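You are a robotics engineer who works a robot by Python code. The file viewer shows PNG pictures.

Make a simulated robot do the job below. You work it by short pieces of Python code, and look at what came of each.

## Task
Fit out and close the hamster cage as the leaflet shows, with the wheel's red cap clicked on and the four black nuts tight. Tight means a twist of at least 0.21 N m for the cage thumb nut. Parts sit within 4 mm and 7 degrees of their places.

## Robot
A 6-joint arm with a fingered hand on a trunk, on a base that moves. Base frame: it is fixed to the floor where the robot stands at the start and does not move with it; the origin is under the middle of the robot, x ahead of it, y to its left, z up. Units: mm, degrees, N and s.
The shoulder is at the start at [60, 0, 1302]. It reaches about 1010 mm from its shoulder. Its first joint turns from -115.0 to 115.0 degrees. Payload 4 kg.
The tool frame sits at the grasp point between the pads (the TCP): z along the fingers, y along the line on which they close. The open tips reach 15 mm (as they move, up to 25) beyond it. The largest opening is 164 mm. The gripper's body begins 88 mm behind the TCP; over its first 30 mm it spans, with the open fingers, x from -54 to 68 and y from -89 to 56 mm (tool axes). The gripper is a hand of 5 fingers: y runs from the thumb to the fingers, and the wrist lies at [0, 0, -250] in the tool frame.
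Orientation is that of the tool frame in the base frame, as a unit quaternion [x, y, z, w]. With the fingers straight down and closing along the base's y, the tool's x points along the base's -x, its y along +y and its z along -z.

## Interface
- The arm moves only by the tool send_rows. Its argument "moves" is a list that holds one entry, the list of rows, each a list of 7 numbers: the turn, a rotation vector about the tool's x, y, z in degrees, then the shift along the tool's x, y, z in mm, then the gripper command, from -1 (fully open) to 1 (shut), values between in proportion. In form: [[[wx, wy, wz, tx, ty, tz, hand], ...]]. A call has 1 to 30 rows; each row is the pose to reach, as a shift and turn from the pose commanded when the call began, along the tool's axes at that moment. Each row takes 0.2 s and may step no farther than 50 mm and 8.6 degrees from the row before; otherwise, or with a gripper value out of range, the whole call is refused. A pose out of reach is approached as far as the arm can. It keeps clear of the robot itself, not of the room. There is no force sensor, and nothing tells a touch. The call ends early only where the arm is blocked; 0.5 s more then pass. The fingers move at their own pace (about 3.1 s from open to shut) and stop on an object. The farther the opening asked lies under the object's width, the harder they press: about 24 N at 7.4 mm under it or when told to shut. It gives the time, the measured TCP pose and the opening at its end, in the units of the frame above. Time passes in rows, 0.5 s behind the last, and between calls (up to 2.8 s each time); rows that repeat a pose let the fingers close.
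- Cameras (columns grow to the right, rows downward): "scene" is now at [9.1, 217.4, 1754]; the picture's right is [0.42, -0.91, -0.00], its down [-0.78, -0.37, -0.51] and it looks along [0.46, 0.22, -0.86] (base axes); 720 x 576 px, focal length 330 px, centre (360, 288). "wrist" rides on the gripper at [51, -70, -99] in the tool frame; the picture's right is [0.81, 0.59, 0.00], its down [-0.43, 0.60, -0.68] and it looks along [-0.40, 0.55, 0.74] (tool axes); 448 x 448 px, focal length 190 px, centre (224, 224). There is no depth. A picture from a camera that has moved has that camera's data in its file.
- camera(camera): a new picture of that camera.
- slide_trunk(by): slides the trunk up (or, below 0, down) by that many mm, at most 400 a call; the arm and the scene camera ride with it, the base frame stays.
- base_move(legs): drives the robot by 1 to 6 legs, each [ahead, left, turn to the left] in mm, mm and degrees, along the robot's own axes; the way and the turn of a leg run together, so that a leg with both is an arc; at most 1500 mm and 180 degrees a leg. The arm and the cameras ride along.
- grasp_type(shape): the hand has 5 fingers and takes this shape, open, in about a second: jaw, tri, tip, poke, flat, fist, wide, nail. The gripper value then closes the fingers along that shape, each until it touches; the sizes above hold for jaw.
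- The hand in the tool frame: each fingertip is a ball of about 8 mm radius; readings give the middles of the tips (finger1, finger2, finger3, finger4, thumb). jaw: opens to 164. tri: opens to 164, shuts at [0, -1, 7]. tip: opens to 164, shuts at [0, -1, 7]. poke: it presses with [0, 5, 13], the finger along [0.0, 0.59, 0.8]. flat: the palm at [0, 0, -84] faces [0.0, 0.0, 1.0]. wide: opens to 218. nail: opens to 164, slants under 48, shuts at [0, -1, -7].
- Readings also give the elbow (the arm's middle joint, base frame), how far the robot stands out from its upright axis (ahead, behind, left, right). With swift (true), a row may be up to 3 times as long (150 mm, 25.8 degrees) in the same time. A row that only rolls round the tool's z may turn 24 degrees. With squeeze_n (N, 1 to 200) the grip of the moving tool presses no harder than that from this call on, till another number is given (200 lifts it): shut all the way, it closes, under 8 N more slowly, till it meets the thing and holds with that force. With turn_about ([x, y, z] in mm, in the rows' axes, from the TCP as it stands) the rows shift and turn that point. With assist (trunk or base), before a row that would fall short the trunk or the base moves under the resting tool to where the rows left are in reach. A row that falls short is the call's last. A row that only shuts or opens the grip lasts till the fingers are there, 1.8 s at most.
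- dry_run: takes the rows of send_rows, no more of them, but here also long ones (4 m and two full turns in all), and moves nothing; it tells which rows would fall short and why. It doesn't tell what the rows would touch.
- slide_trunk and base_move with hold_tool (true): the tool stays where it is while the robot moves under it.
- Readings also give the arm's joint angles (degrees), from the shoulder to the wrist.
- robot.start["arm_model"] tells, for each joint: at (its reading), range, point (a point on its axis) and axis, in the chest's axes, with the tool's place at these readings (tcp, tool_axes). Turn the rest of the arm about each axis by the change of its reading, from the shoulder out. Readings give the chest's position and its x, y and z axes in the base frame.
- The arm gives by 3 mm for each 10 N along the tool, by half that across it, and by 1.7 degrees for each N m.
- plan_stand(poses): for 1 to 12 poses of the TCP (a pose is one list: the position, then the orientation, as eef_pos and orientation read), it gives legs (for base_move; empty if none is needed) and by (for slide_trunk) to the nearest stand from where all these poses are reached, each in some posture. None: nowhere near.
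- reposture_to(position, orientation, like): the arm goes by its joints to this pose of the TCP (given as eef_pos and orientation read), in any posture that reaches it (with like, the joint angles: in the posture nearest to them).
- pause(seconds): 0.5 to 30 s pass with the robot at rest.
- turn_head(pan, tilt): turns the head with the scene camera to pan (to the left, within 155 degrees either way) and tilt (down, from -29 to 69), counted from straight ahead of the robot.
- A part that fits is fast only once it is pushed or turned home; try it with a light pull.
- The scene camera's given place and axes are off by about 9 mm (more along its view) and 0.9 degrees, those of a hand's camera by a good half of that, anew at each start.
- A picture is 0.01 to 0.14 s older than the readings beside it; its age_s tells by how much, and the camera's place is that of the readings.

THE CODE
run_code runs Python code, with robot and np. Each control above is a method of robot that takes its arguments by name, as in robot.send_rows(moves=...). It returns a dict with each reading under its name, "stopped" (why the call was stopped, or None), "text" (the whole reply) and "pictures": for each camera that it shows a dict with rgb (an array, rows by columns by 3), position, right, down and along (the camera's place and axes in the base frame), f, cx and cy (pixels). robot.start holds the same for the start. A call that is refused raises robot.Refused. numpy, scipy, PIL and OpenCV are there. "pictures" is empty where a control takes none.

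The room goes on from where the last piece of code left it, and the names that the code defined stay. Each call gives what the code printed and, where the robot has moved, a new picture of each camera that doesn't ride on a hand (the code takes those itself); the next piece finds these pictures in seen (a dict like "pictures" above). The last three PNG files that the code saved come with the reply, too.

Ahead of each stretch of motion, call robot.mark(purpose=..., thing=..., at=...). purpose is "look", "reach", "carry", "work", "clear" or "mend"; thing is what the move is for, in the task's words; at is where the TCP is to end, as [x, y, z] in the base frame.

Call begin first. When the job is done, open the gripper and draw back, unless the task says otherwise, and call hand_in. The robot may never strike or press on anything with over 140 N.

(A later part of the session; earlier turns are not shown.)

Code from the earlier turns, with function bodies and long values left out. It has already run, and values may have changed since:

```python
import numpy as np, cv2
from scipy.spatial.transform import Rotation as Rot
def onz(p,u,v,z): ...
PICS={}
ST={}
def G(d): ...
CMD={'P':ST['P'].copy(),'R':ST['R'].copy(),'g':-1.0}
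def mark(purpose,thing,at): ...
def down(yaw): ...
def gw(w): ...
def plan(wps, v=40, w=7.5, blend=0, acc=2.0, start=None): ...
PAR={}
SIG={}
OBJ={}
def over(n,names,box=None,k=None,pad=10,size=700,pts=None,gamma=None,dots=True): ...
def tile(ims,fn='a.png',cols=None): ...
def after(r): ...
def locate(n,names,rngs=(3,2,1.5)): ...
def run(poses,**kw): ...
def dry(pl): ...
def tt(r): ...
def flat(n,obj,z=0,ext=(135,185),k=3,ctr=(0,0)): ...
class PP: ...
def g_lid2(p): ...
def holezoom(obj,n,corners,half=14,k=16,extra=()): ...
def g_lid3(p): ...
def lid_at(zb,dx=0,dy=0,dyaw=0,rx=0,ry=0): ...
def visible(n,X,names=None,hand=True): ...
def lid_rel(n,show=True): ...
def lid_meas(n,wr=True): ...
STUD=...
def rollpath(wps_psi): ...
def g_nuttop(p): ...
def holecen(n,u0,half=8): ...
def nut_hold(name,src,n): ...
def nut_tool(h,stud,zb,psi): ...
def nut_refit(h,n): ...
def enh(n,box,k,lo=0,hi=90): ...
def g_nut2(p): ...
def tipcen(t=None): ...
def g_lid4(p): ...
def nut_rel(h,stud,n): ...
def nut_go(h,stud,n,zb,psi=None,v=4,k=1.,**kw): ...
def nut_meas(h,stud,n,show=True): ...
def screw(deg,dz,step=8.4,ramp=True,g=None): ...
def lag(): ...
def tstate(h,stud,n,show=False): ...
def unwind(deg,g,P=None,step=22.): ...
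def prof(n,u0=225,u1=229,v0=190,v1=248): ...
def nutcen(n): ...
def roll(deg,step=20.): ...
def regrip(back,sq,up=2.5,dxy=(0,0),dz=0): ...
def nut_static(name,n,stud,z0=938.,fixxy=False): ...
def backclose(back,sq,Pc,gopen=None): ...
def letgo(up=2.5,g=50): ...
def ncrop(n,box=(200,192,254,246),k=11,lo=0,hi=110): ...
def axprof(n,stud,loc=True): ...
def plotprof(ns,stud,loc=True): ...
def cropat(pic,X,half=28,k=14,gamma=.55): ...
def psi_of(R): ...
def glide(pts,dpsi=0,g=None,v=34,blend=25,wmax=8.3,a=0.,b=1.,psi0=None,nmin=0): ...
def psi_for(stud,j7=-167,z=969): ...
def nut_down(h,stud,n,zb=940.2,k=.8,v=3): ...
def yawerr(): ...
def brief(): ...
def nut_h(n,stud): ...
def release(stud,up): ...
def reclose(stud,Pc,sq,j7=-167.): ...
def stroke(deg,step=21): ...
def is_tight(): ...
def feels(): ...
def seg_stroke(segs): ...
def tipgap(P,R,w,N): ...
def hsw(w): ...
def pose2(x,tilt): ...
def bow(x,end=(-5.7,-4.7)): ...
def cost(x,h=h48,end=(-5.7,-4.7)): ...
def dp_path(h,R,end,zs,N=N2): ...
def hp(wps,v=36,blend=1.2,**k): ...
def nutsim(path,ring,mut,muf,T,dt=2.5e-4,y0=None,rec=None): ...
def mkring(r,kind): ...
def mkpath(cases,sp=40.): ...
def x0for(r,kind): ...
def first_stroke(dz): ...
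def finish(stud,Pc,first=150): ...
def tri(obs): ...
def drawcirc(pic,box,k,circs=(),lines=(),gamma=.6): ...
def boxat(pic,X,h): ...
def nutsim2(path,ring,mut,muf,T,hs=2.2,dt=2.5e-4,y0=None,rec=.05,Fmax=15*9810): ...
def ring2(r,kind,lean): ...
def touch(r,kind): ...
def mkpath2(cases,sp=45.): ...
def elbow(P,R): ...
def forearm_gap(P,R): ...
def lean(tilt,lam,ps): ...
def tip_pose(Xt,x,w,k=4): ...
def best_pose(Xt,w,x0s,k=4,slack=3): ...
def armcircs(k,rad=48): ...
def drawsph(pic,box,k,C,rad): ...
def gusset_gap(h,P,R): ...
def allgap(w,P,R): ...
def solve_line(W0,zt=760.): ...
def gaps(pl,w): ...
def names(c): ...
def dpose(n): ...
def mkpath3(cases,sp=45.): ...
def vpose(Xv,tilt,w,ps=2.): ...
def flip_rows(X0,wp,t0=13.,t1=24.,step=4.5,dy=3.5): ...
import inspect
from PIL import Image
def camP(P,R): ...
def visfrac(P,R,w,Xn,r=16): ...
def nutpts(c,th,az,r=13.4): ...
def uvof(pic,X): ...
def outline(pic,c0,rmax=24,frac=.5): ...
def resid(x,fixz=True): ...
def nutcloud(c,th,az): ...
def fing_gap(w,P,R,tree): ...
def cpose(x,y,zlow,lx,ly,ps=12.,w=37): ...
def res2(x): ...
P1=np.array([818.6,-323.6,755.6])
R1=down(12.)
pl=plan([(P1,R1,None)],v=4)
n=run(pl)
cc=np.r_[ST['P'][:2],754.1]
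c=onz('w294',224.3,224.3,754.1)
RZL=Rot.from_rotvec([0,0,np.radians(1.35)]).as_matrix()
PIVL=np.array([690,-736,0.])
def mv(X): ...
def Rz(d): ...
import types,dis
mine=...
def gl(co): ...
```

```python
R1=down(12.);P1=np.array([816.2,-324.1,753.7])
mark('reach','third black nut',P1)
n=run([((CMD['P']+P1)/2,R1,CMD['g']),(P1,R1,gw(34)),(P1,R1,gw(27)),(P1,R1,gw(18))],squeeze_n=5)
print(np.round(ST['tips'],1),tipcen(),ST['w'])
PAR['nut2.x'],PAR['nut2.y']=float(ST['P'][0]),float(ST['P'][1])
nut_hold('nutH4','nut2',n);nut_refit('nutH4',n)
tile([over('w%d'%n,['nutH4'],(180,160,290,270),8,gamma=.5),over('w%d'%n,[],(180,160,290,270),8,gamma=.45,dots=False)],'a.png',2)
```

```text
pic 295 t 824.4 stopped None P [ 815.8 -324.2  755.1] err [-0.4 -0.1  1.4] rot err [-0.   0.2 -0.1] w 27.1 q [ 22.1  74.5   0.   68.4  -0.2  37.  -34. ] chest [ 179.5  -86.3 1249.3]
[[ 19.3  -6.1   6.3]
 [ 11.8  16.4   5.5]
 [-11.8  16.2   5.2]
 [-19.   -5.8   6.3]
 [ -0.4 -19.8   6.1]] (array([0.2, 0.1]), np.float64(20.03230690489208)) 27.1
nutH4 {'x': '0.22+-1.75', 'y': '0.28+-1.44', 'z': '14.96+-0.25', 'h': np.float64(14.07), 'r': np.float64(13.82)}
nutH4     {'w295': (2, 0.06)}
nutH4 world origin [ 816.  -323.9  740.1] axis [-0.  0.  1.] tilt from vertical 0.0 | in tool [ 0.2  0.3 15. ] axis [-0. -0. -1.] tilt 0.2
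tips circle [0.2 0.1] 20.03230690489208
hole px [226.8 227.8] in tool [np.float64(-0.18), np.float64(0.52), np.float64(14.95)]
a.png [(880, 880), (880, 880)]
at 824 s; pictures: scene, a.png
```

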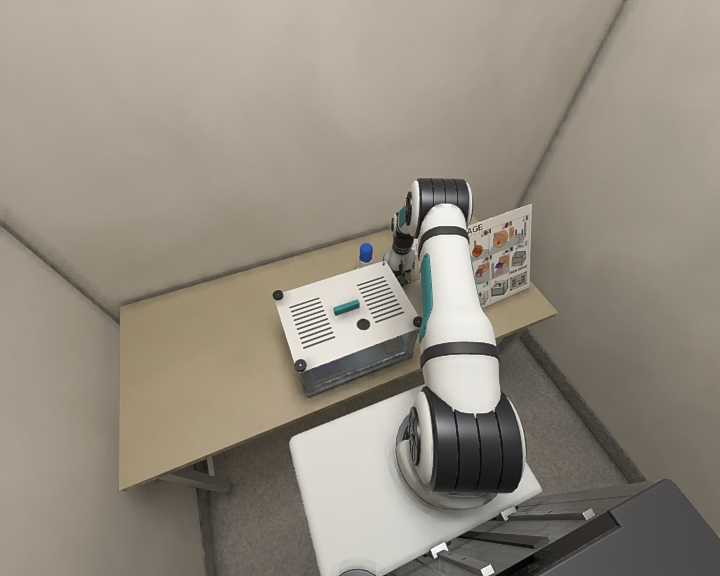

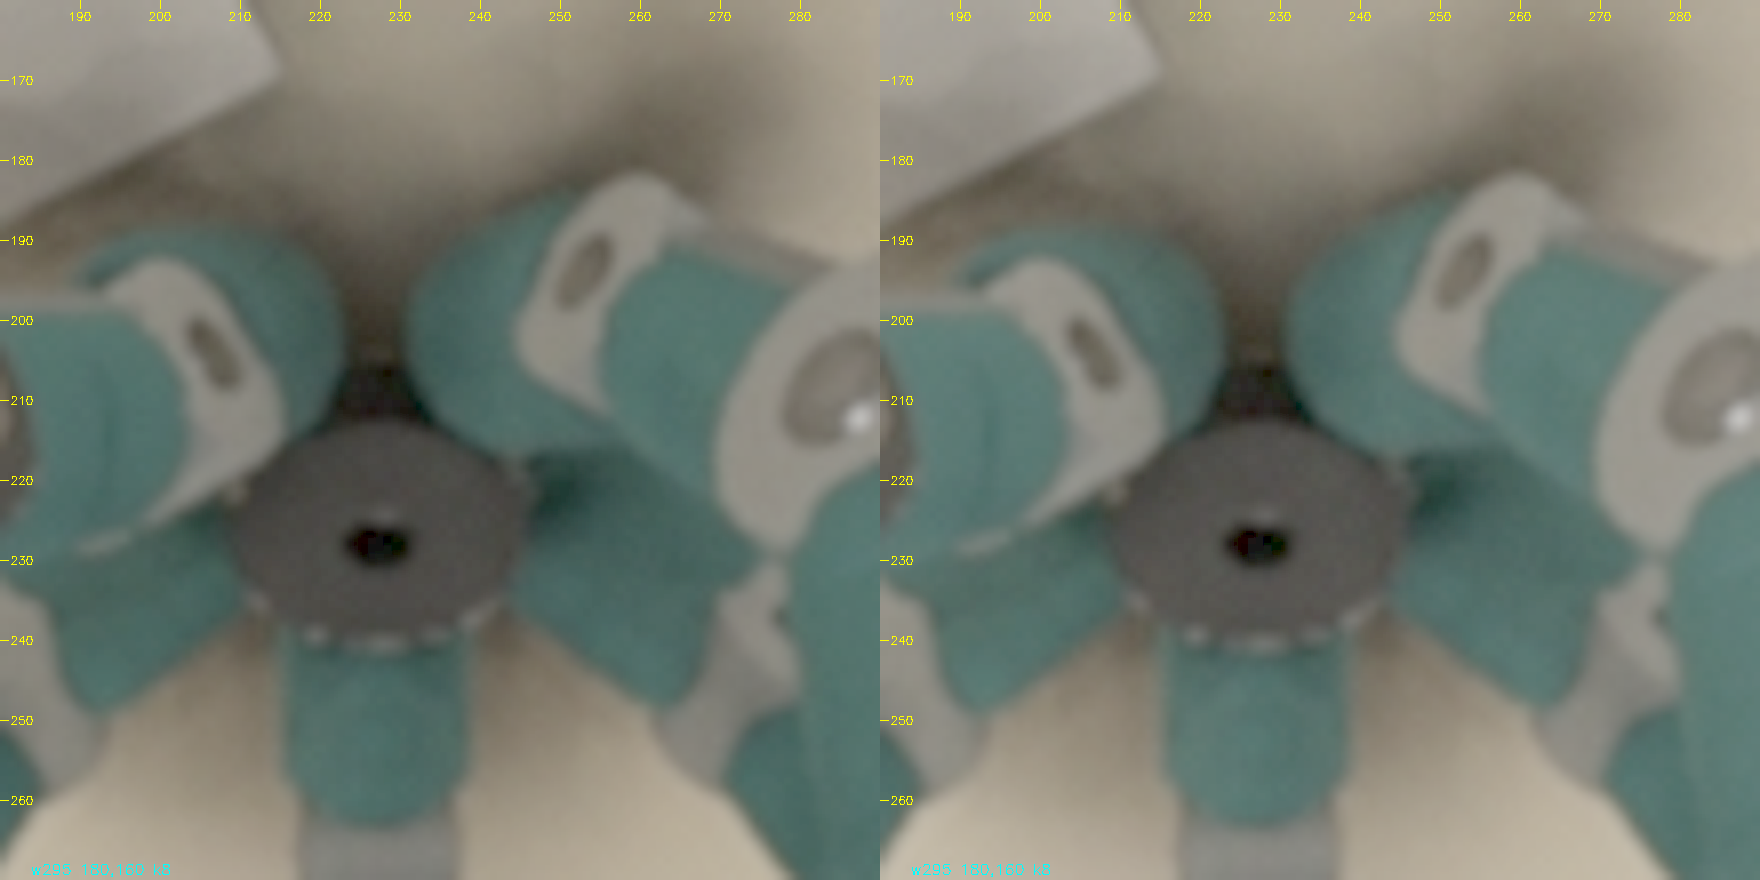

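```python
print(PICS['w295'].keys());print(ST['r'].keys() if isinstance(ST['r'],dict) else '');print(ST['r']['text'])
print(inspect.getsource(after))
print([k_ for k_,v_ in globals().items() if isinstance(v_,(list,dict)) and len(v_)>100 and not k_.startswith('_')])
```

```text
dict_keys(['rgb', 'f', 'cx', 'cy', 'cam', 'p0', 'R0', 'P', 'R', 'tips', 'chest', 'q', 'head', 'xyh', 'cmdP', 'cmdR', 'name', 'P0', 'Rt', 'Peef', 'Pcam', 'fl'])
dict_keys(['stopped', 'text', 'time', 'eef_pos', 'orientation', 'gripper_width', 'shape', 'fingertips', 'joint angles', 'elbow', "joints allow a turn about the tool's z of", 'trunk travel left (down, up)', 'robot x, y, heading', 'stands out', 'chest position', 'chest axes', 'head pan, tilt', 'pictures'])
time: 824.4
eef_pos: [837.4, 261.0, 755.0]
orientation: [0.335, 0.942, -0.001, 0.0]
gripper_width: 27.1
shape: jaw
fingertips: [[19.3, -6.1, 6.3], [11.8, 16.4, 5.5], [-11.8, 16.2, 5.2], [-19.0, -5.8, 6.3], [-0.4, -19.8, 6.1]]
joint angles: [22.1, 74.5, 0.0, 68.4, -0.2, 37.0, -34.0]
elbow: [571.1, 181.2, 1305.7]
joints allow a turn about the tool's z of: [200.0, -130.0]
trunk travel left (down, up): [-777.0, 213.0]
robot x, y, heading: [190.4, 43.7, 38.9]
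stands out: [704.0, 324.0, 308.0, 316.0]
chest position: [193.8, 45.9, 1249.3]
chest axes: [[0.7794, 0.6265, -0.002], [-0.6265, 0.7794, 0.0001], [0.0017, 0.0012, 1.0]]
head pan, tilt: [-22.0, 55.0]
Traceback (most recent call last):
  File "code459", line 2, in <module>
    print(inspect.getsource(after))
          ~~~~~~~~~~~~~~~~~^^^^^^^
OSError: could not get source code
at 824 s; pictures: none, as the robot has not moved
```

```python
for i in range(200,296):
    p_=PICS.get('w%d'%i)
    if p_ is None: continue
    t_=np.array(p_['tips']);c_,r_=tipcen(t_)
    if r_<22.5 and (p_['P'][2]<945 or p_['P'][2]>960): print(i,np.round(p_['P'],1),'errz %.1f'%(p_['P'][2]-p_['cmdP'][2]),'r %.1f'%r_,'z',np.round(t_[:,2],1),np.round(np.hypot(t_[:,0],t_[:,1]),1))
```

```text
226 [847.5 -32.5 753.1] errz -0.5 r 20.6 z [4.1 4.  3.9 3.8 5. ] [21.7 19.7 19.3 20.2 22.1]
227 [533.8  80.6 970.1] errz 0.3 r 20.6 z [4.1 4.  3.7 4.4 5. ] [21.7 19.7 18.6 20.7 22.1]
228 [530.8  79.5 963.5] errz 0.2 r 20.6 z [4.1 4.  3.7 4.4 5. ] [21.7 19.7 18.6 20.7 22.1]
253 [ 812.8 -264.6  754.1] errz 0.5 r 21.3 z [4.  4.2 4.4 4.  5.1] [21.7 20.5 21.7 20.5 21.9]
254 [ 813.  -264.5  754.5] errz 0.9 r 20.5 z [4.9 5.4 4.8 4.7 5.4] [20.4 20.1 20.5 20.1 21.5]
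255 [ 814.1 -239.1 1001.1] errz 1.1 r 16.4 z [6.1 7.4 6.2 5.9 7.4] [16.1 16.1 15.6 17.4 16.7]
258 [ 875.7 -320.3  753.4] errz 0.3 r 20.6 z [3.4 3.8 4.4 3.9 4. ] [21.4 19.7 19.6 20.3 22. ]
259 [ 874.4 -320.5  797.8] errz -0.3 r 20.7 z [3.4 3.8 4.4 3.9 4.3] [21.4 19.7 19.6 20.3 22.3]
260 [ 537.5 -230.9  969.6] errz 1.2 r 20.4 z [5.2 4.5 4.4 3.9 4.8] [20.7 20.8 19.6 20.3 20.3]
261 [ 536.7 -233.8  962.5] errz 0.9 r 20.2 z [5.2 4.  4.4 3.9 4.8] [20.7 20.1 19.6 20.3 20.3]
295 [ 815.  -324.2  755. ] errz 1.3 r 20.0 z [6.3 5.5 5.2 6.3 6.1] [20.2 20.2 20.  19.9 19.8]
at 824 s; pictures: none, as the robot has not moved
```

```python
P0=CMD['P'].copy();R0=CMD['R'].copy()
mark('carry','third black nut',[750.5,-230.4,970])
n=run([(P0+[0,0,z_],R0,CMD['g']) for z_ in (1.5,3.5,6,8,9)])
print(np.round(ST['tips'],1),tipcen(),ST['w']);nut_refit('nutH4',n)
tile([over('w295',[],(195,185,260,250),13,gamma=.45,dots=False),over('w%d'%n,[],(195,185,260,250),13,gamma=.45,dots=False)],'a.png',2)
```

```text
pic 296 t 825.7 stopped None P [ 815.9 -324.4  762.6] err [-0.3 -0.3 -0.1] rot err [-0.1  0.1 -0.1] w 27.1 q [ 22.1  73.4   0.   69.4  -0.2  37.1 -34. ] chest [ 179.6  -86.4 1249.3]
[[ 19.3  -6.1   6.3]
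 [ 11.8  16.4   5.5]
 [-11.8  16.2   5.2]
 [-19.   -5.8   6.3]
 [ -0.4 -19.8   6.1]] (array([0.2, 0.1]), np.float64(20.03230690489208)) 27.1
hole px [226.7 227.8] in tool [np.float64(-0.26), np.float64(0.46), np.float64(14.95)]
a.png [(845, 845), (845, 845)]
at 826 s; pictures: scene, a.png
```

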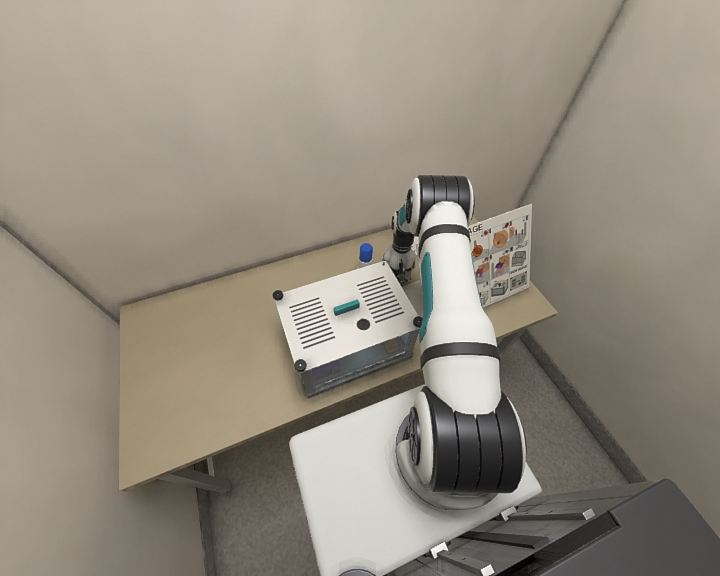

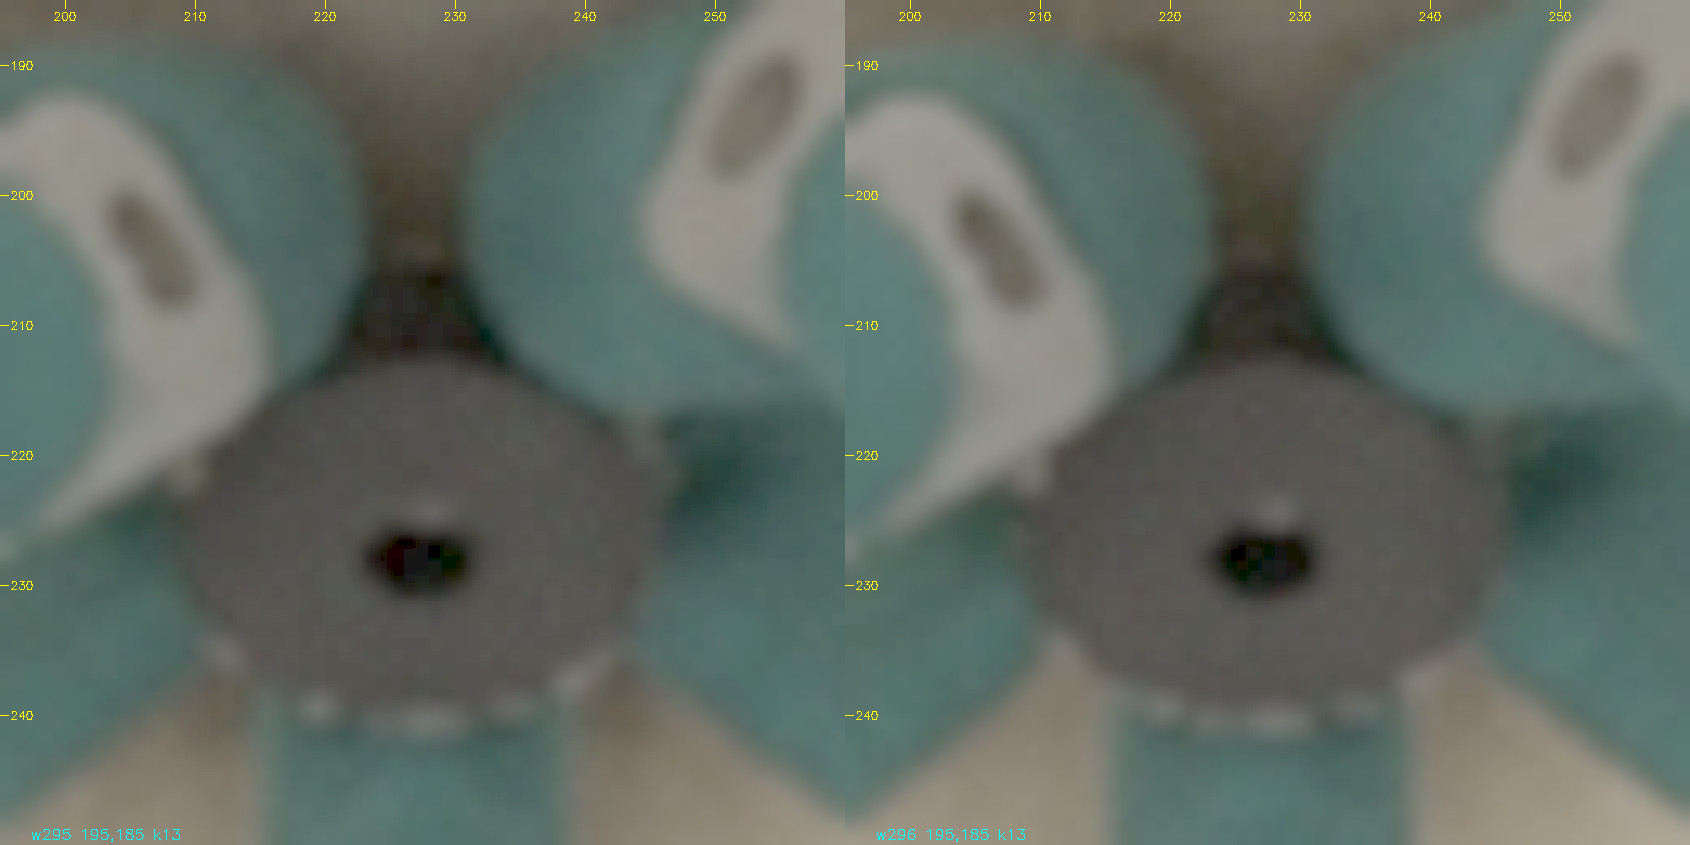

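```python
J1=-np.degrees(np.arctan2(STUD['BR'][1]+85,STUD['BR'][0]-236));psi=167-J1;print(psi,psi_of(CMD['R']))
Ph,Rh=nut_tool('nutH4','BR',956,psi);print(Ph)
best=[]
for xo in (0,10,20):
  for a_ in (.2,.3,.36):
    pl=glide([(816+xo*.3,-324,800),(816+xo,-322,900),(812+xo,-316,984),(Ph[0]+4,Ph[1]-5,986),(Ph[0],Ph[1],Ph[2],.5)],psi-12,v=16,blend=1.6,a=a_,b=1.)
    print(xo,a_,len(pl),end=' ');gaps(pl[:-2],24)
```

```text
151.21912919403144 12.0
[ 750.8 -230.9  971. ]
0 0.2 25 min gap -18.0 ('leaf', 7) row 7 of 23 [19, 24, 26, 26, 22, 12, -3, -18, -17, -10, 0, 14, 13, 9, 8, 10, 8, 5, 8, 14, 20, 23, 24]
0 0.3 26 min gap -7.0 ('leaf', 7) row 9 of 24 [18, 24, 26, 26, 23, 18, 14, 11, 3, -7, -4, 9, 22, 15, 9, 9, 9, 7, 7, 12, 18, 23, 25, 24]
0 0.36 28 min gap 0.7 ('leaf', 7) row 11 of 26 [18, 24, 26, 28, 24, 20, 16, 12, 10, 9, 4, 1, 10, 23, 21, 14, 11, 11, 9, 8, 12, 16, 22, 26, 26, 24]
10 0.2 25 min gap -21.6 ('leaf', 7) row 8 of 23 [19, 26, 27, 26, 23, 15, 0, -13, -22, -15, 0, 16, 22, 18, 17, 17, 13, 9, 10, 15, 20, 23, 24]
10 0.3 26 min gap -8.8 ('leaf', 7) row 9 of 24 [19, 26, 27, 26, 23, 21, 17, 13, 4, -9, -6, 9, 24, 24, 19, 17, 15, 11, 10, 13, 19, 23, 24, 24]
10 0.36 28 min gap 0.3 ('leaf', 7) row 11 of 26 [18, 25, 26, 27, 24, 23, 19, 15, 12, 10, 4, 0, 10, 24, 29, 23, 19, 17, 14, 12, 13, 17, 22, 25, 26, 24]
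20 0.2 25 min gap -14.6 ('leaf', 7) row 8 of 23 [19, 26, 26, 25, 23, 18, 4, -7, -15, -10, 4, 20, 31, 27, 26, 23, 18, 13, 12, 15, 20, 22, 24]
20 0.3 26 min gap -6.6 ('leaf', 7) row 9 of 24 [19, 26, 26, 26, 23, 24, 20, 16, 7, -7, -2, 12, 27, 33, 28, 25, 21, 16, 13, 15, 19, 23, 24, 24]
20 0.36 28 min gap 4.3 ('leaf', 7) row 11 of 26 [19, 26, 25, 26, 24, 23, 22, 18, 15, 12, 7, 4, 13, 27, 38, 32, 27, 23, 19, 16, 15, 18, 22, 25, 26, 24]
at 826 s; pictures: none, as the robot has not moved
```

```python
for xo,a_ in [(12,.38),(20,.38),(20,.42),(28,.38)]:
    pl=glide([(816+xo*.3,-324,800,.8),(816+xo,-320,925),(812+xo,-305,988,.6),(Ph[0]+4,Ph[1]-5,987,.5),(Ph[0],Ph[1],Ph[2],.35)],psi-12,v=22,blend=1.6,a=a_,b=1.)
    print(xo,a_,len(pl),end=' ');gaps(pl,24)
xo,a_=20,.38
pl=glide([(816+xo*.3,-324,800,.8),(816+xo,-320,925),(812+xo,-305,988,.6),(Ph[0]+4,Ph[1]-5,987,.5),(Ph[0],Ph[1],Ph[2],.35)],psi-12,v=22,blend=1.6,a=a_,b=1.)
for p in pl: print(np.round(p[0]),round(psi_of(p[1])),allgap(24,p[0],p[1])[1],end=' | ')
print(dry(pl))
```

```text
12 0.38 29 min gap 10.8 ('leaf', 7) row 7 of 29 [19, 26, 27, 25, 22, 18, 14, 11, 13, 22, 27, 26, 25, 28, 33, 36, 36, 31, 28, 27, 27, 27, 28, 30, 30, 28, 24, 21, 20]
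20 0.38 29 min gap 12.0 ('leaf', 7) row 7 of 29 [19, 26, 26, 24, 23, 20, 15, 12, 16, 26, 35, 33, 33, 36, 40, 42, 40, 35, 31, 28, 28, 28, 28, 30, 30, 27, 24, 21, 20]
20 0.42 31 min gap 12.8 ('leaf', 7) row 8 of 31 [19, 26, 26, 25, 23, 22, 17, 13, 13, 20, 30, 34, 32, 31, 33, 36, 38, 38, 38, 36, 33, 31, 30, 30, 31, 32, 31, 28, 24, 21, 20]
28 0.38 29 min gap 14.8 ('leaf', 7) row 7 of 29 [19, 25, 26, 24, 22, 22, 18, 15, 20, 31, 42, 40, 41, 44, 47, 48, 44, 38, 34, 30, 28, 28, 28, 29, 29, 27, 24, 21, 20]
[ 817. -324.  767.] 12 fore | [ 819. -324.  778.] 12 ('holder', 11) | [ 821. -324.  795.] 12 ('holder', 11) | [ 823. -323.  813.] 12 ('lidP', 7) | [ 826. -323.  832.] 12 ('lidP', 7) | [ 828. -322.  852.] 12 ('leaf', 7) | [ 830. -322.  872.] 12 ('leaf', 7) | [ 832. -321.  892.] 12 ('leaf', 7) | [ 834. -320.  910.] 12 ('leaf', 7) | [ 835. -318.  926.] 12 ('leaf', 7) | [ 835. -316.  940.] 12 ('leaf', 14) | [ 834. -314.  952.] 16 ('leaf', 14) | [ 834. -311.  963.] 24 ('leaf', 14) | [ 832. -308.  974.] 32 ('leaf', 14) | [ 829. -304.  982.] 41 ('leaf', 14) | [ 825. -299.  987.] 49 ('leaf', 14) | [ 818. -292.  988.] 57 ('leaf', 0) | [ 811. -286.  988.] 65 ('leaf', 0) | [ 803. -279.  988.] 73 ('leaf', 0) | [ 796. -273.  988.] 82 ('leaf', 0) | [ 788. -266.  987.] 90 ('leaf', 0) | [ 781. -259.  987.] 98 ('leaf', 0) | [ 773. -253.  987.] 106 ('leaf', 0) | [ 766. -246.  987.] 114 ('leaf', 0) | [ 760. -240.  986.] 123 ('leaf', 10) | [ 755. -236.  982.] 131 ('leaf', 10) | [ 752. -233.  977.] 139 ('leaf', 10) | [ 751. -231.  973.] 147 ('lidP', 1) | [ 751. -231.  971.] 151 ('lidP', 1) | dry: ['every row is in reach']
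True
at 826 s; pictures: scene
```

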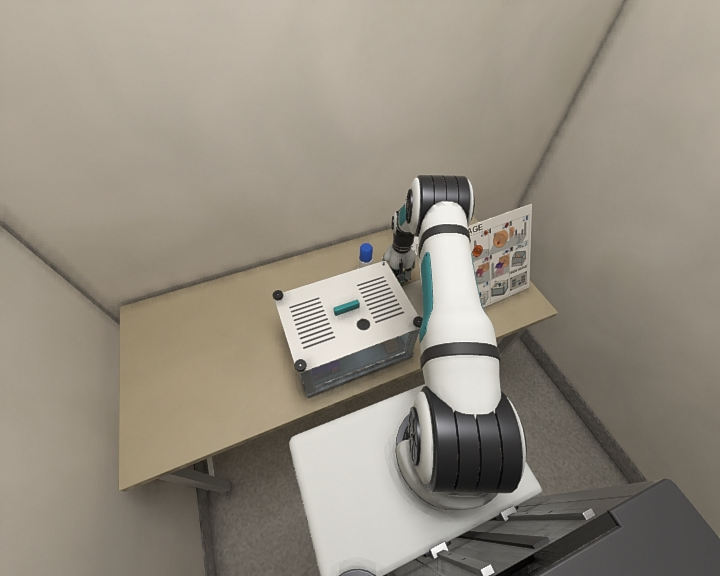

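```python
mark('carry','third black nut',Ph)
n=run(pl);print(np.round(ST['tips'],1),tipcen(),ST['w'])
if tipcen()[1]>19: nut_meas('nutH4','BR',n)
else: Image.fromarray(PICS['w%d'%n]['rgb']).resize((896,896),Image.BICUBIC).save('a.png')
```

```text
pic 297 t 831.9 stopped None P [ 751.6 -229.6  971.1] err [0.8 1.3 0.1] rot err [-0.2  0.1  0.2] w 29.4 q [  15.4   37.     0.   103.    -0.2   39.8 -166.9] chest [ 179.1  -85.8 1249.3]
[[ 19.3  -6.1   6.3]
 [ 11.8  16.2   5.2]
 [-11.8  17.8   6.3]
 [-19.5  -6.3   5. ]
 [  0.  -20.1   4.5]] (array([-0.4,  0.3]), np.float64(20.45296051791161)) 29.4
hole px [227.2 228.3] in tool [np.float64(-0.31), np.float64(1.14), np.float64(14.95)]
w297 dp [ 0.1  0.7 -0.8 -0.   0.  -0.1] sd [0.2 0.2 0.2] {'lidP': (180, 0.2), 'cage': (170, 0.43)} tool [ 751.7 -228.8  970.3]
tips (array([-0.4,  0.3]), np.float64(20.45296051791161)) z 5.5 w 29.4
nut bottom - stud top [0.3 2.3 7.5] z 955.4
a.png [(850, 850)]
at 832 s; pictures: scene, a.png
```

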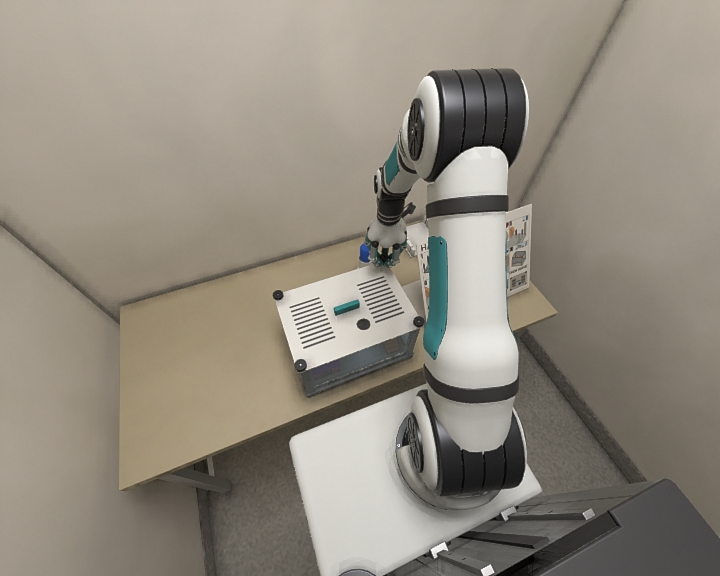

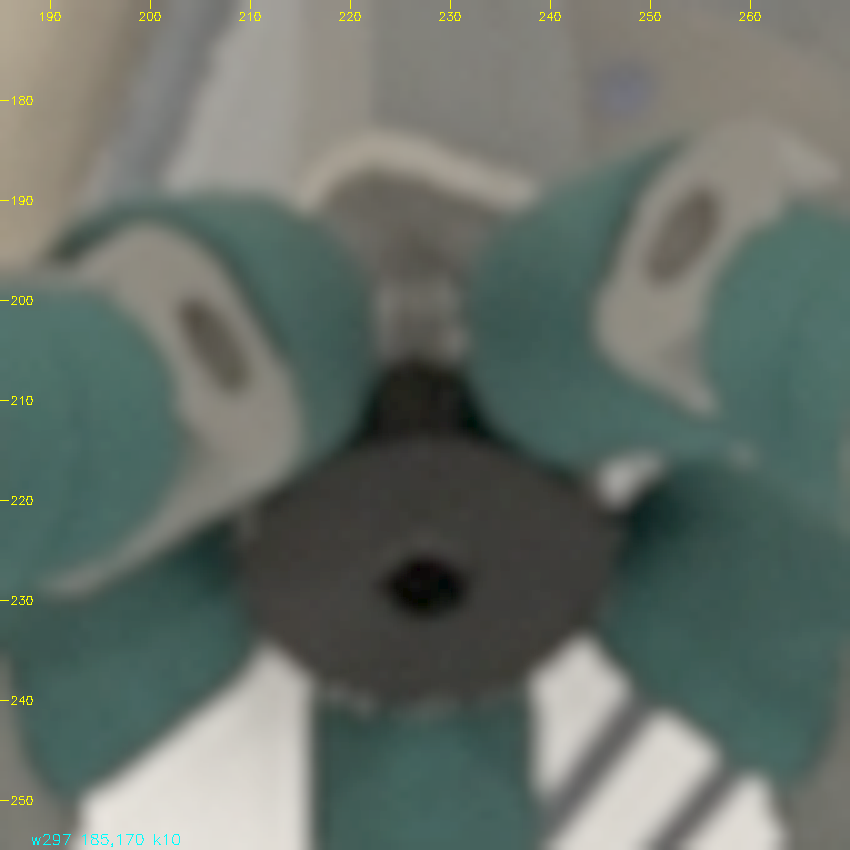

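```python
n=nut_go('nutH4','BR',n,949.5);print(np.round(ST['tips'],1));nut_meas('nutH4','BR',n)
```

```text
shift [-0.3 -2.3 -5.9]
pic 298 t 832.8 stopped None P [ 750.5 -232.4  965.9] err [0.  0.8 0.8] rot err [-0.2  0.1  0.1] w 29.1 q [  15.6   37.7    0.   102.8   -0.1   39.4 -167.1] chest [ 179.1  -85.8 1249.3]
[[ 19.3  -6.1   6.3]
 [ 11.8  16.2   5.2]
 [-12.   15.2   5.1]
 [-19.5  -6.3   5. ]
 [  0.  -20.1   4.5]]
hole px [227.1 228.3] in tool [np.float64(-0.3), np.float64(1.11), np.float64(14.95)]
w298 dp [ 0.4  0.8 -0.9  0.   0.  -0.1] sd [0.2 0.2 0.2] {'lidP': (181, 0.21), 'cage': (197, 0.45)} tool [ 750.9 -231.6  965. ]
tips (array([ 0.1, -0.3]), np.float64(20.05114836444269)) z 5.2 w 29.1
nut bottom - stud top [-0.5 -0.4  2.2] z 950.1
a.png [(850, 850)]
at 833 s; pictures: scene, a.png
```

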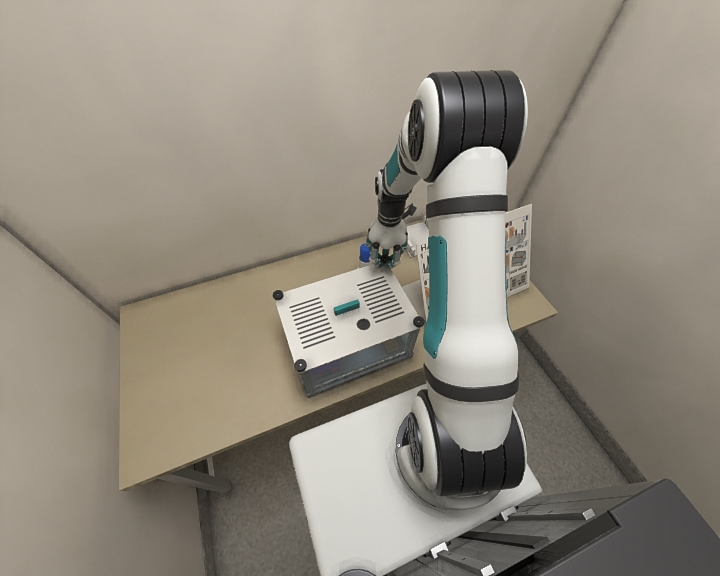

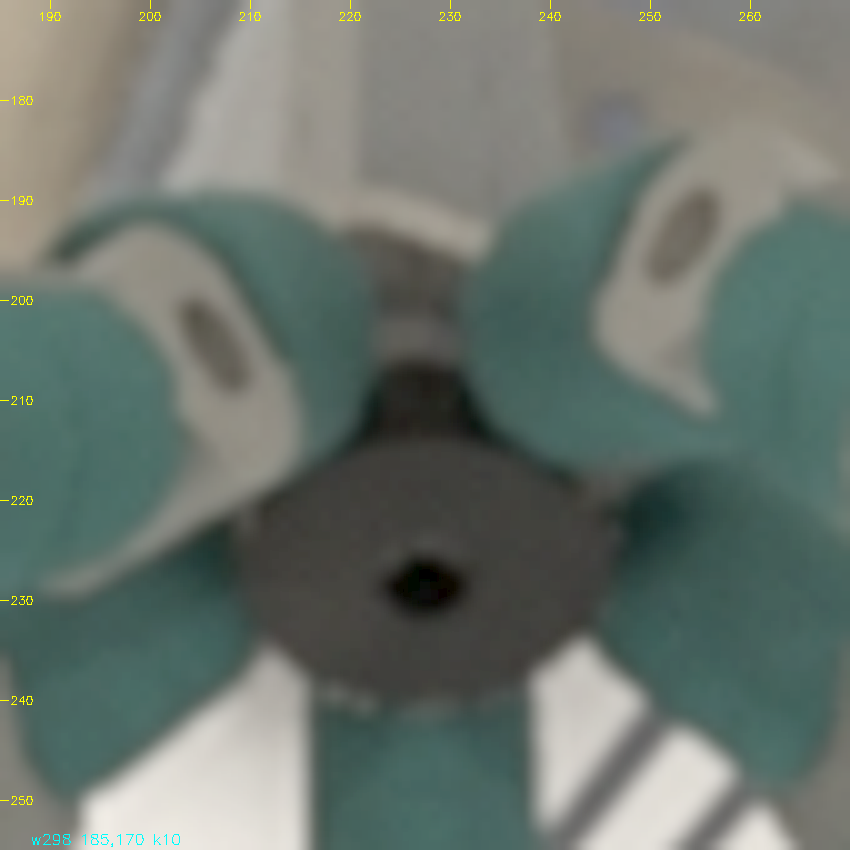

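```python
PAR['nutH4.z']=14.5;SIG['nutH4.z']=0;nut_refit('nutH4',n);nut_rel('nutH4','BR',n)
n=nut_down('nutH4','BR',n);print(np.round(ST['tips'],1));nut_meas('nutH4','BR',n)
```

```text
hole px [227.1 228.3] in tool [np.float64(-0.05), np.float64(0.75), 14.5]
nut bottom - stud top [-0.3 -0.8  2.6] z 950.5
shift [  0.2   0.6 -10.3]
pic 299 t 834.1 stopped None P [ 751.4 -232.3  960.4] err [0.6 0.3 5.6] rot err [-0.2  0.   0.1] w 30.2 q [  15.6   38.6    0.   102.4    0.    38.7 -167.1] chest [ 176.5  -85.4 1249. ]
[[ 19.3  -6.1   6.3]
 [ 11.8  16.2   5.2]
 [-12.   15.2   5.1]
 [-19.5  -6.3   5. ]
 [ -0.4 -18.8   5.9]]
hole px [227.9 229.8] in tool [np.float64(-0.52), np.float64(2.39), 14.5]
w299 dp [ 0.5  1.  -1.8  0.  -0.  -0.1] sd [0.2 0.2 0.2] {'lidP': (167, 0.21), 'cage': (189, 0.48)} tool [ 751.8 -231.2  958.6]
tips (array([0.1, 0.2]), np.float64(19.799813523644158)) z 5.5 w 30.2
nut bottom - stud top [-0.5  0.7 -3.8] z 944.1
a.png [(850, 850)]
at 834 s; pictures: scene, a.png
```

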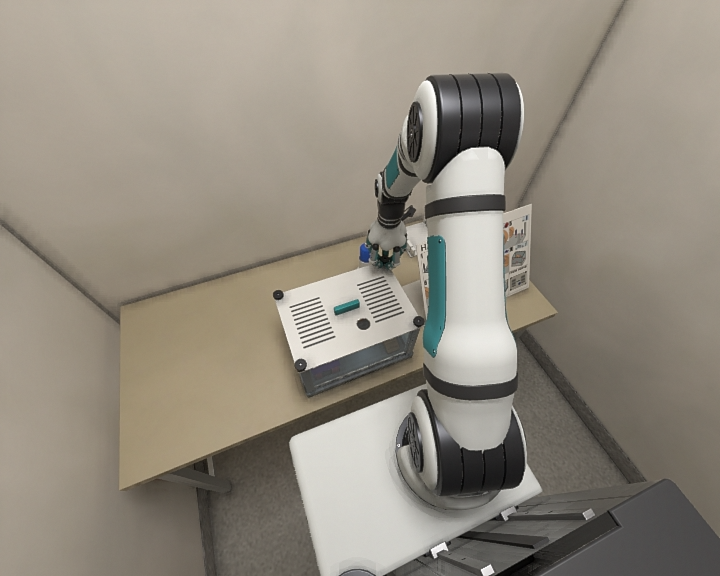

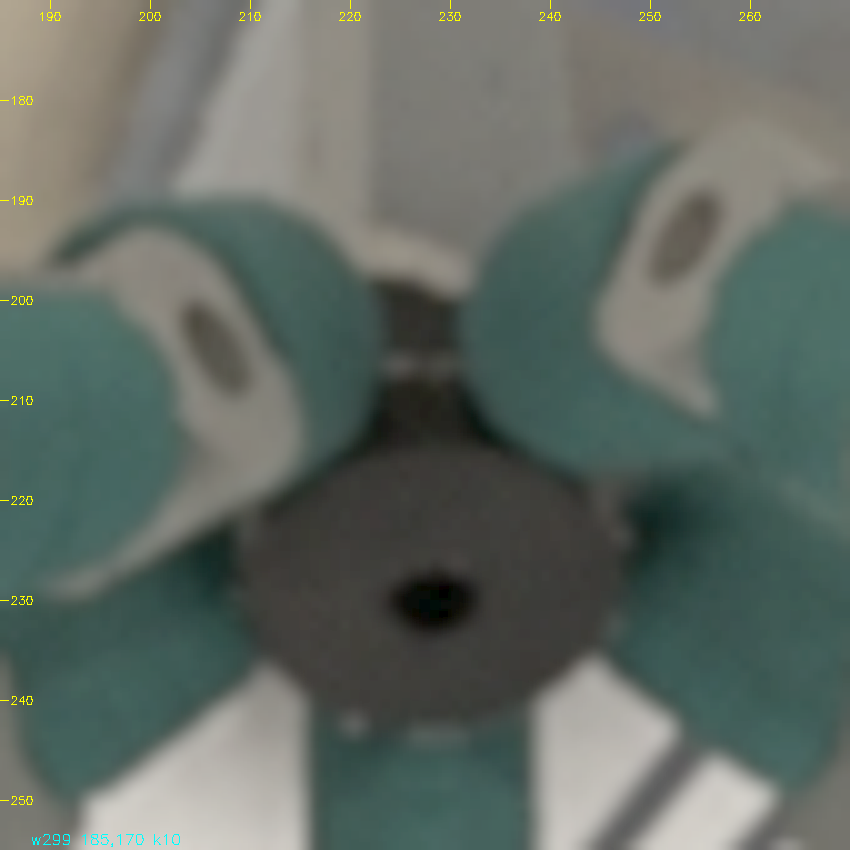

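```python
print(STUD)
def studim(pic,st,half=16,k=24):
    X=np.array([STUD[st][0],STUD[st][1],947.9]);u,v=uvof(pic,X-[0,0,5])[0];u,v=int(u),int(v)
    return drawcirc(pic,(u-half,v-half,u+half,v+half),k,circs=[(X,2.5),(X-[0,0,11.05],2.5)],gamma=.7)
cands=[]
for i in range(205,298):
    pic='w%d'%i
    if pic not in PICS: continue
    X=np.array([750.5,-230.4,945.]);C=camP(PICS[pic]['P'],PICS[pic]['R']);dd=np.linalg.norm(X-C)
    u,v=uvof(pic,X)[0]
    if dd<260 and 20<u<428 and 20<v<428 and C[2]>960: cands.append((i,round(dd),round(u),round(v)))
print(cands)
```

```text
{'FL': array([533.3,  79.7, 947.9]), 'FR': array([ 537.7, -233.4,  947.9]), 'BL': array([746.1,  82.8, 947.9]), 'BR': array([ 750.5, -230.4,  947.9])}
[(250, 115, 45, 149), (255, 164, 174, 129), (297, 151, 228, 206)]
at 834 s; pictures: none, as the robot has not moved
```

```python
ims=[]
for i in (250,255,297,298):
    if i in (250,255): locate(i,['lidP','cage'],rngs=(3,2,1.5))
    ims.append(studim('w%d'%i,'BR',18,22))
tile(ims,'a.png',2)
for i in range(205,300):
    p_=PICS.get('w%d'%i)
    if p_ is not None and 950<p_['P'][2]<972 and p_['q'][6]<-160: print(i,np.round(p_['P'],1),'err',np.round(p_['P']-p_['cmdP'],1),'r %.1f'%tipcen(np.array(p_['tips']))[1], np.round(p_['chest'],1))
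```

```text
w250 dp [ 0.2 -0.9  0.5  0.   0.   0. ] sd [0.3 0.2 0.4] {'lidP': (63, 0.08), 'cage': (71, 0.85)} tool [ 834.1 -290.7  926.5]
w255 dp [ 0.8 -0.6  0.  -0.  -0.  -0. ] sd [0.1 0.2 0.3] {'lidP': (135, 0.2)} tool [ 815.6 -240.4 1001.4]
a.png [(792, 792), (792, 792), (792, 792), (792, 792)]
207 [747.6  84.8 951.7] err [ 0.9  2.1 -0.3] r 19.3 [ 178.4  -83.5 1249.3]
211 [746.9  84.  951.6] err [ 0.2  1.3 -0.4] r 19.8 [ 178.5  -83.4 1249.3]
216 [746.3  83.8 951.5] err [-0.4  1.6 -0.3] r 18.6 [ 178.7  -83.3 1249.2]
227 [533.8  80.6 970.1] err [1.2 0.9 0.3] r 20.6 [ 176.9  -84.4 1249.9]
228 [530.8  79.5 963.5] err [-0.5  0.4  0.2] r 20.6 [ 176.9  -84.4 1249.9]
229 [532.3  80.5 954.2] err [0.5 1.1 0.1] r 20.8 [ 176.6  -84.3 1249.9]
232 [531.4  80.1 951.9] err [-0.8  0.9 -0.7] r 19.7 [ 176.9  -84.4 1249.9]
235 [532.7  79.6 951.5] err [ 0.3  0.3 -0.9] r 19.9 [ 177.1  -84.5 1249.9]
238 [532.   79.8 951.8] err [-0.6  0.5 -0.4] r 20.3 [ 176.8  -84.2 1249.9]
242 [532.8  79.7 951.5] err [0.2 0.4 0.1] r 19.4 [ 176.3  -82.5 1250.2]
260 [ 537.5 -230.9  969.6] err [0.4 1.5 1.2] r 20.4 [ 177.   -84.6 1249.7]
261 [ 536.7 -233.8  962.5] err [0.4 0.2 0.9] r 20.2 [ 177.   -84.6 1249.7]
262 [ 536.6 -233.   953. ] err [-0.   0.1  0.8] r 20.2 [ 177.   -84.8 1249.7]
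265 [ 537.7 -234.1  954.3] err [ 1.3 -0.6  1.5] r 20.2 [ 177.1  -84.5 1249.7]
268 [ 536.3 -233.9  952.3] err [-0.3 -0.3 -0.1] r 19.7 [ 177.2  -84.7 1249.6]
271 [ 536.7 -233.5  952. ] err [0.1 0.1 0. ] r 20.5 [ 177.1  -84.5 1249.7]
274 [ 536.6 -233.8  951.2] err [ 0.  -0.2 -0.2] r 19.5 [ 177.2  -84.5 1249.7]
297 [ 752.  -228.8  970.7] err [ 1.2  2.1 -0.3] r 20.5 [ 179.1  -85.8 1249.3]
298 [ 750.4 -232.2  965.9] err [-0.1  1.   0.8] r 20.1 [ 179.1  -85.8 1249.3]
299 [ 752.6 -232.   959.9] err [1.9 0.5 5.1] r 19.8 [ 176.5  -85.4 1249. ]
at 834 s; pictures: a.png
```

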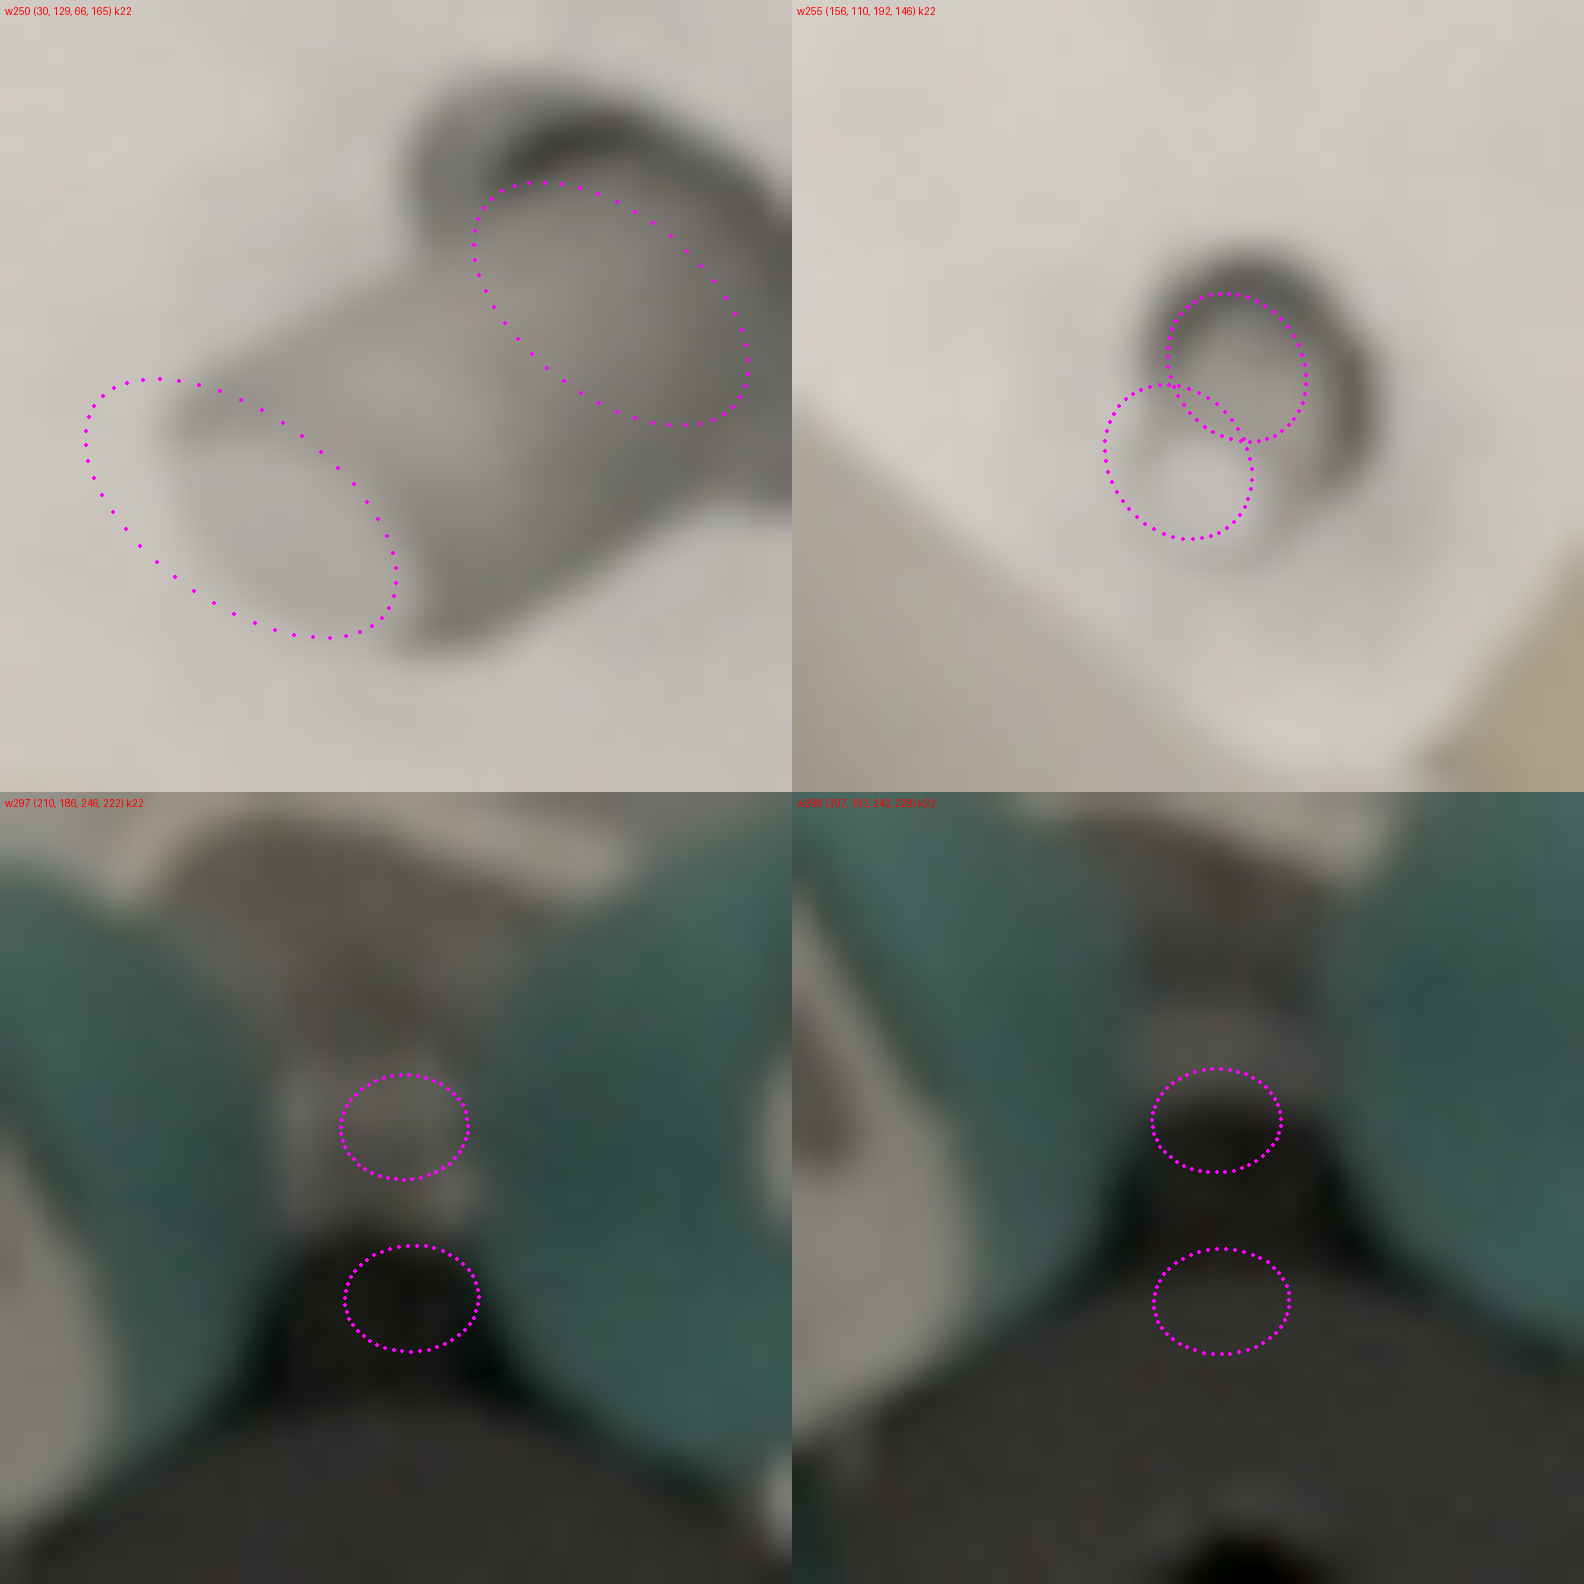

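```python
for z_ in (947,947.9,948.8):
    print(z_,np.round(onz('w250',42.7,152.7,z_),2),np.round(onz('w255',174.7,132.0,z_),2),np.round(onz('w297',226.3,uvof('w297',STUD['BR']-[0,0,8])[0][1],z_-8),2))
print(tri([('w250',42.7,152.7),('w255',174.7,132.0)]))
for i in (297,298,299): print(i,'nut',np.round(OBJ['nutH4'].W([0,0,0],G('w%d'%i)),2))
def enh(pic,box,k,lo,hi):
    im_=PICS[pic]['rgb'][box[1]:box[3],box[0]:box[2]].astype(float).mean(2);e_=np.clip((im_-lo)/(hi-lo),0,1)*255
    return np.array(Image.fromarray(e_.astype(np.uint8)).resize(((box[2]-box[0])*k,(box[3]-box[1])*k),Image.BICUBIC).convert('RGB'))
tile([enh('w255',(164,116,188,140),32,90,200),enh('w297',(215,190,239,214),32,15,75),enh('w250',(33,137,57,161),32,70,200)],'a.png',3)
```

```text
947 [ 750.4 -231.2  947. ] [ 752.  -230.8  947. ] [ 751.5 -229.3  939. ]
947.9 [ 751.2 -230.8  947.9] [ 752.  -230.4  947.9] [ 751.8 -229.8  939.9]
948.8 [ 752.  -230.4  948.8] [ 752.  -230.1  948.8] [ 752.1 -230.4  940.8]
tri [ 752.  -230.3  948.7] [[-0.1, -0.3], [-0.1, 0.1]]
[ 752.  -230.3  948.7]
297 nut [ 749.8 -227.3  955.8]
298 nut [ 749.  -230.   950.5]
299 nut [ 750.  -229.7  944.1]
a.png [(768, 768), (768, 768), (768, 768)]
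at 834 s; pictures: none, as the robot has not moved
```

```python
STUD['BR']=np.array([752.0,-230.3,947.9])
mark('mend','third black nut',CMD['P']+[1.6,.3,8.2])
P0=CMD['P'].copy();R0=CMD['R'].copy()
n=run([(P0+[0,0,3],R0,CMD['g']),(P0+[.6,.1,6.5],R0,CMD['g']),(P0+[1.6,.3,8.2],R0,CMD['g'])])
print(np.round(ST['tips'],1));PAR['nutH4.z']=12.8;nut_meas('nutH4','BR',n)
tile([over('w%d'%i,[],(200,185,255,250),10,gamma=.5,dots=False) for i in (298,299,n)],'a.png',3)
```

```text
pic 300 t 835.1 stopped None P [ 751.3 -231.9  963. ] err [-1.   0.3  0. ] rot err [-0.2  0.1  0.1] w 30.2 q [  15.5   38.1    0.   102.6   -0.1   39.2 -166.9] chest [ 178.4  -85.3 1248.8]
[[ 19.3  -6.1   6.3]
 [ 12.4  16.3   6.2]
 [-12.2  17.4   6.7]
 [-19.5  -6.3   5. ]
 [  0.  -19.7   5. ]]
hole px [227.5 229. ] in tool [np.float64(0.68), np.float64(0.15), 12.8]
w300 dp [ 0.6  0.7 -1.2  0.   0.  -0.1] sd [0.2 0.2 0.2] {'lidP': (178, 0.21), 'cage': (187, 0.46)} tool [ 751.9 -231.3  961.8]
tips (array([-0.3,  0.6]), np.float64(20.44032588715784)) z 5.8 w 30.2
nut bottom - stud top [-0.6 -1.5  1.1] z 949.0
a.png [(850, 850)]
a.png [(550, 650), (550, 650), (550, 650)]
at 835 s; pictures: scene, a.png
```

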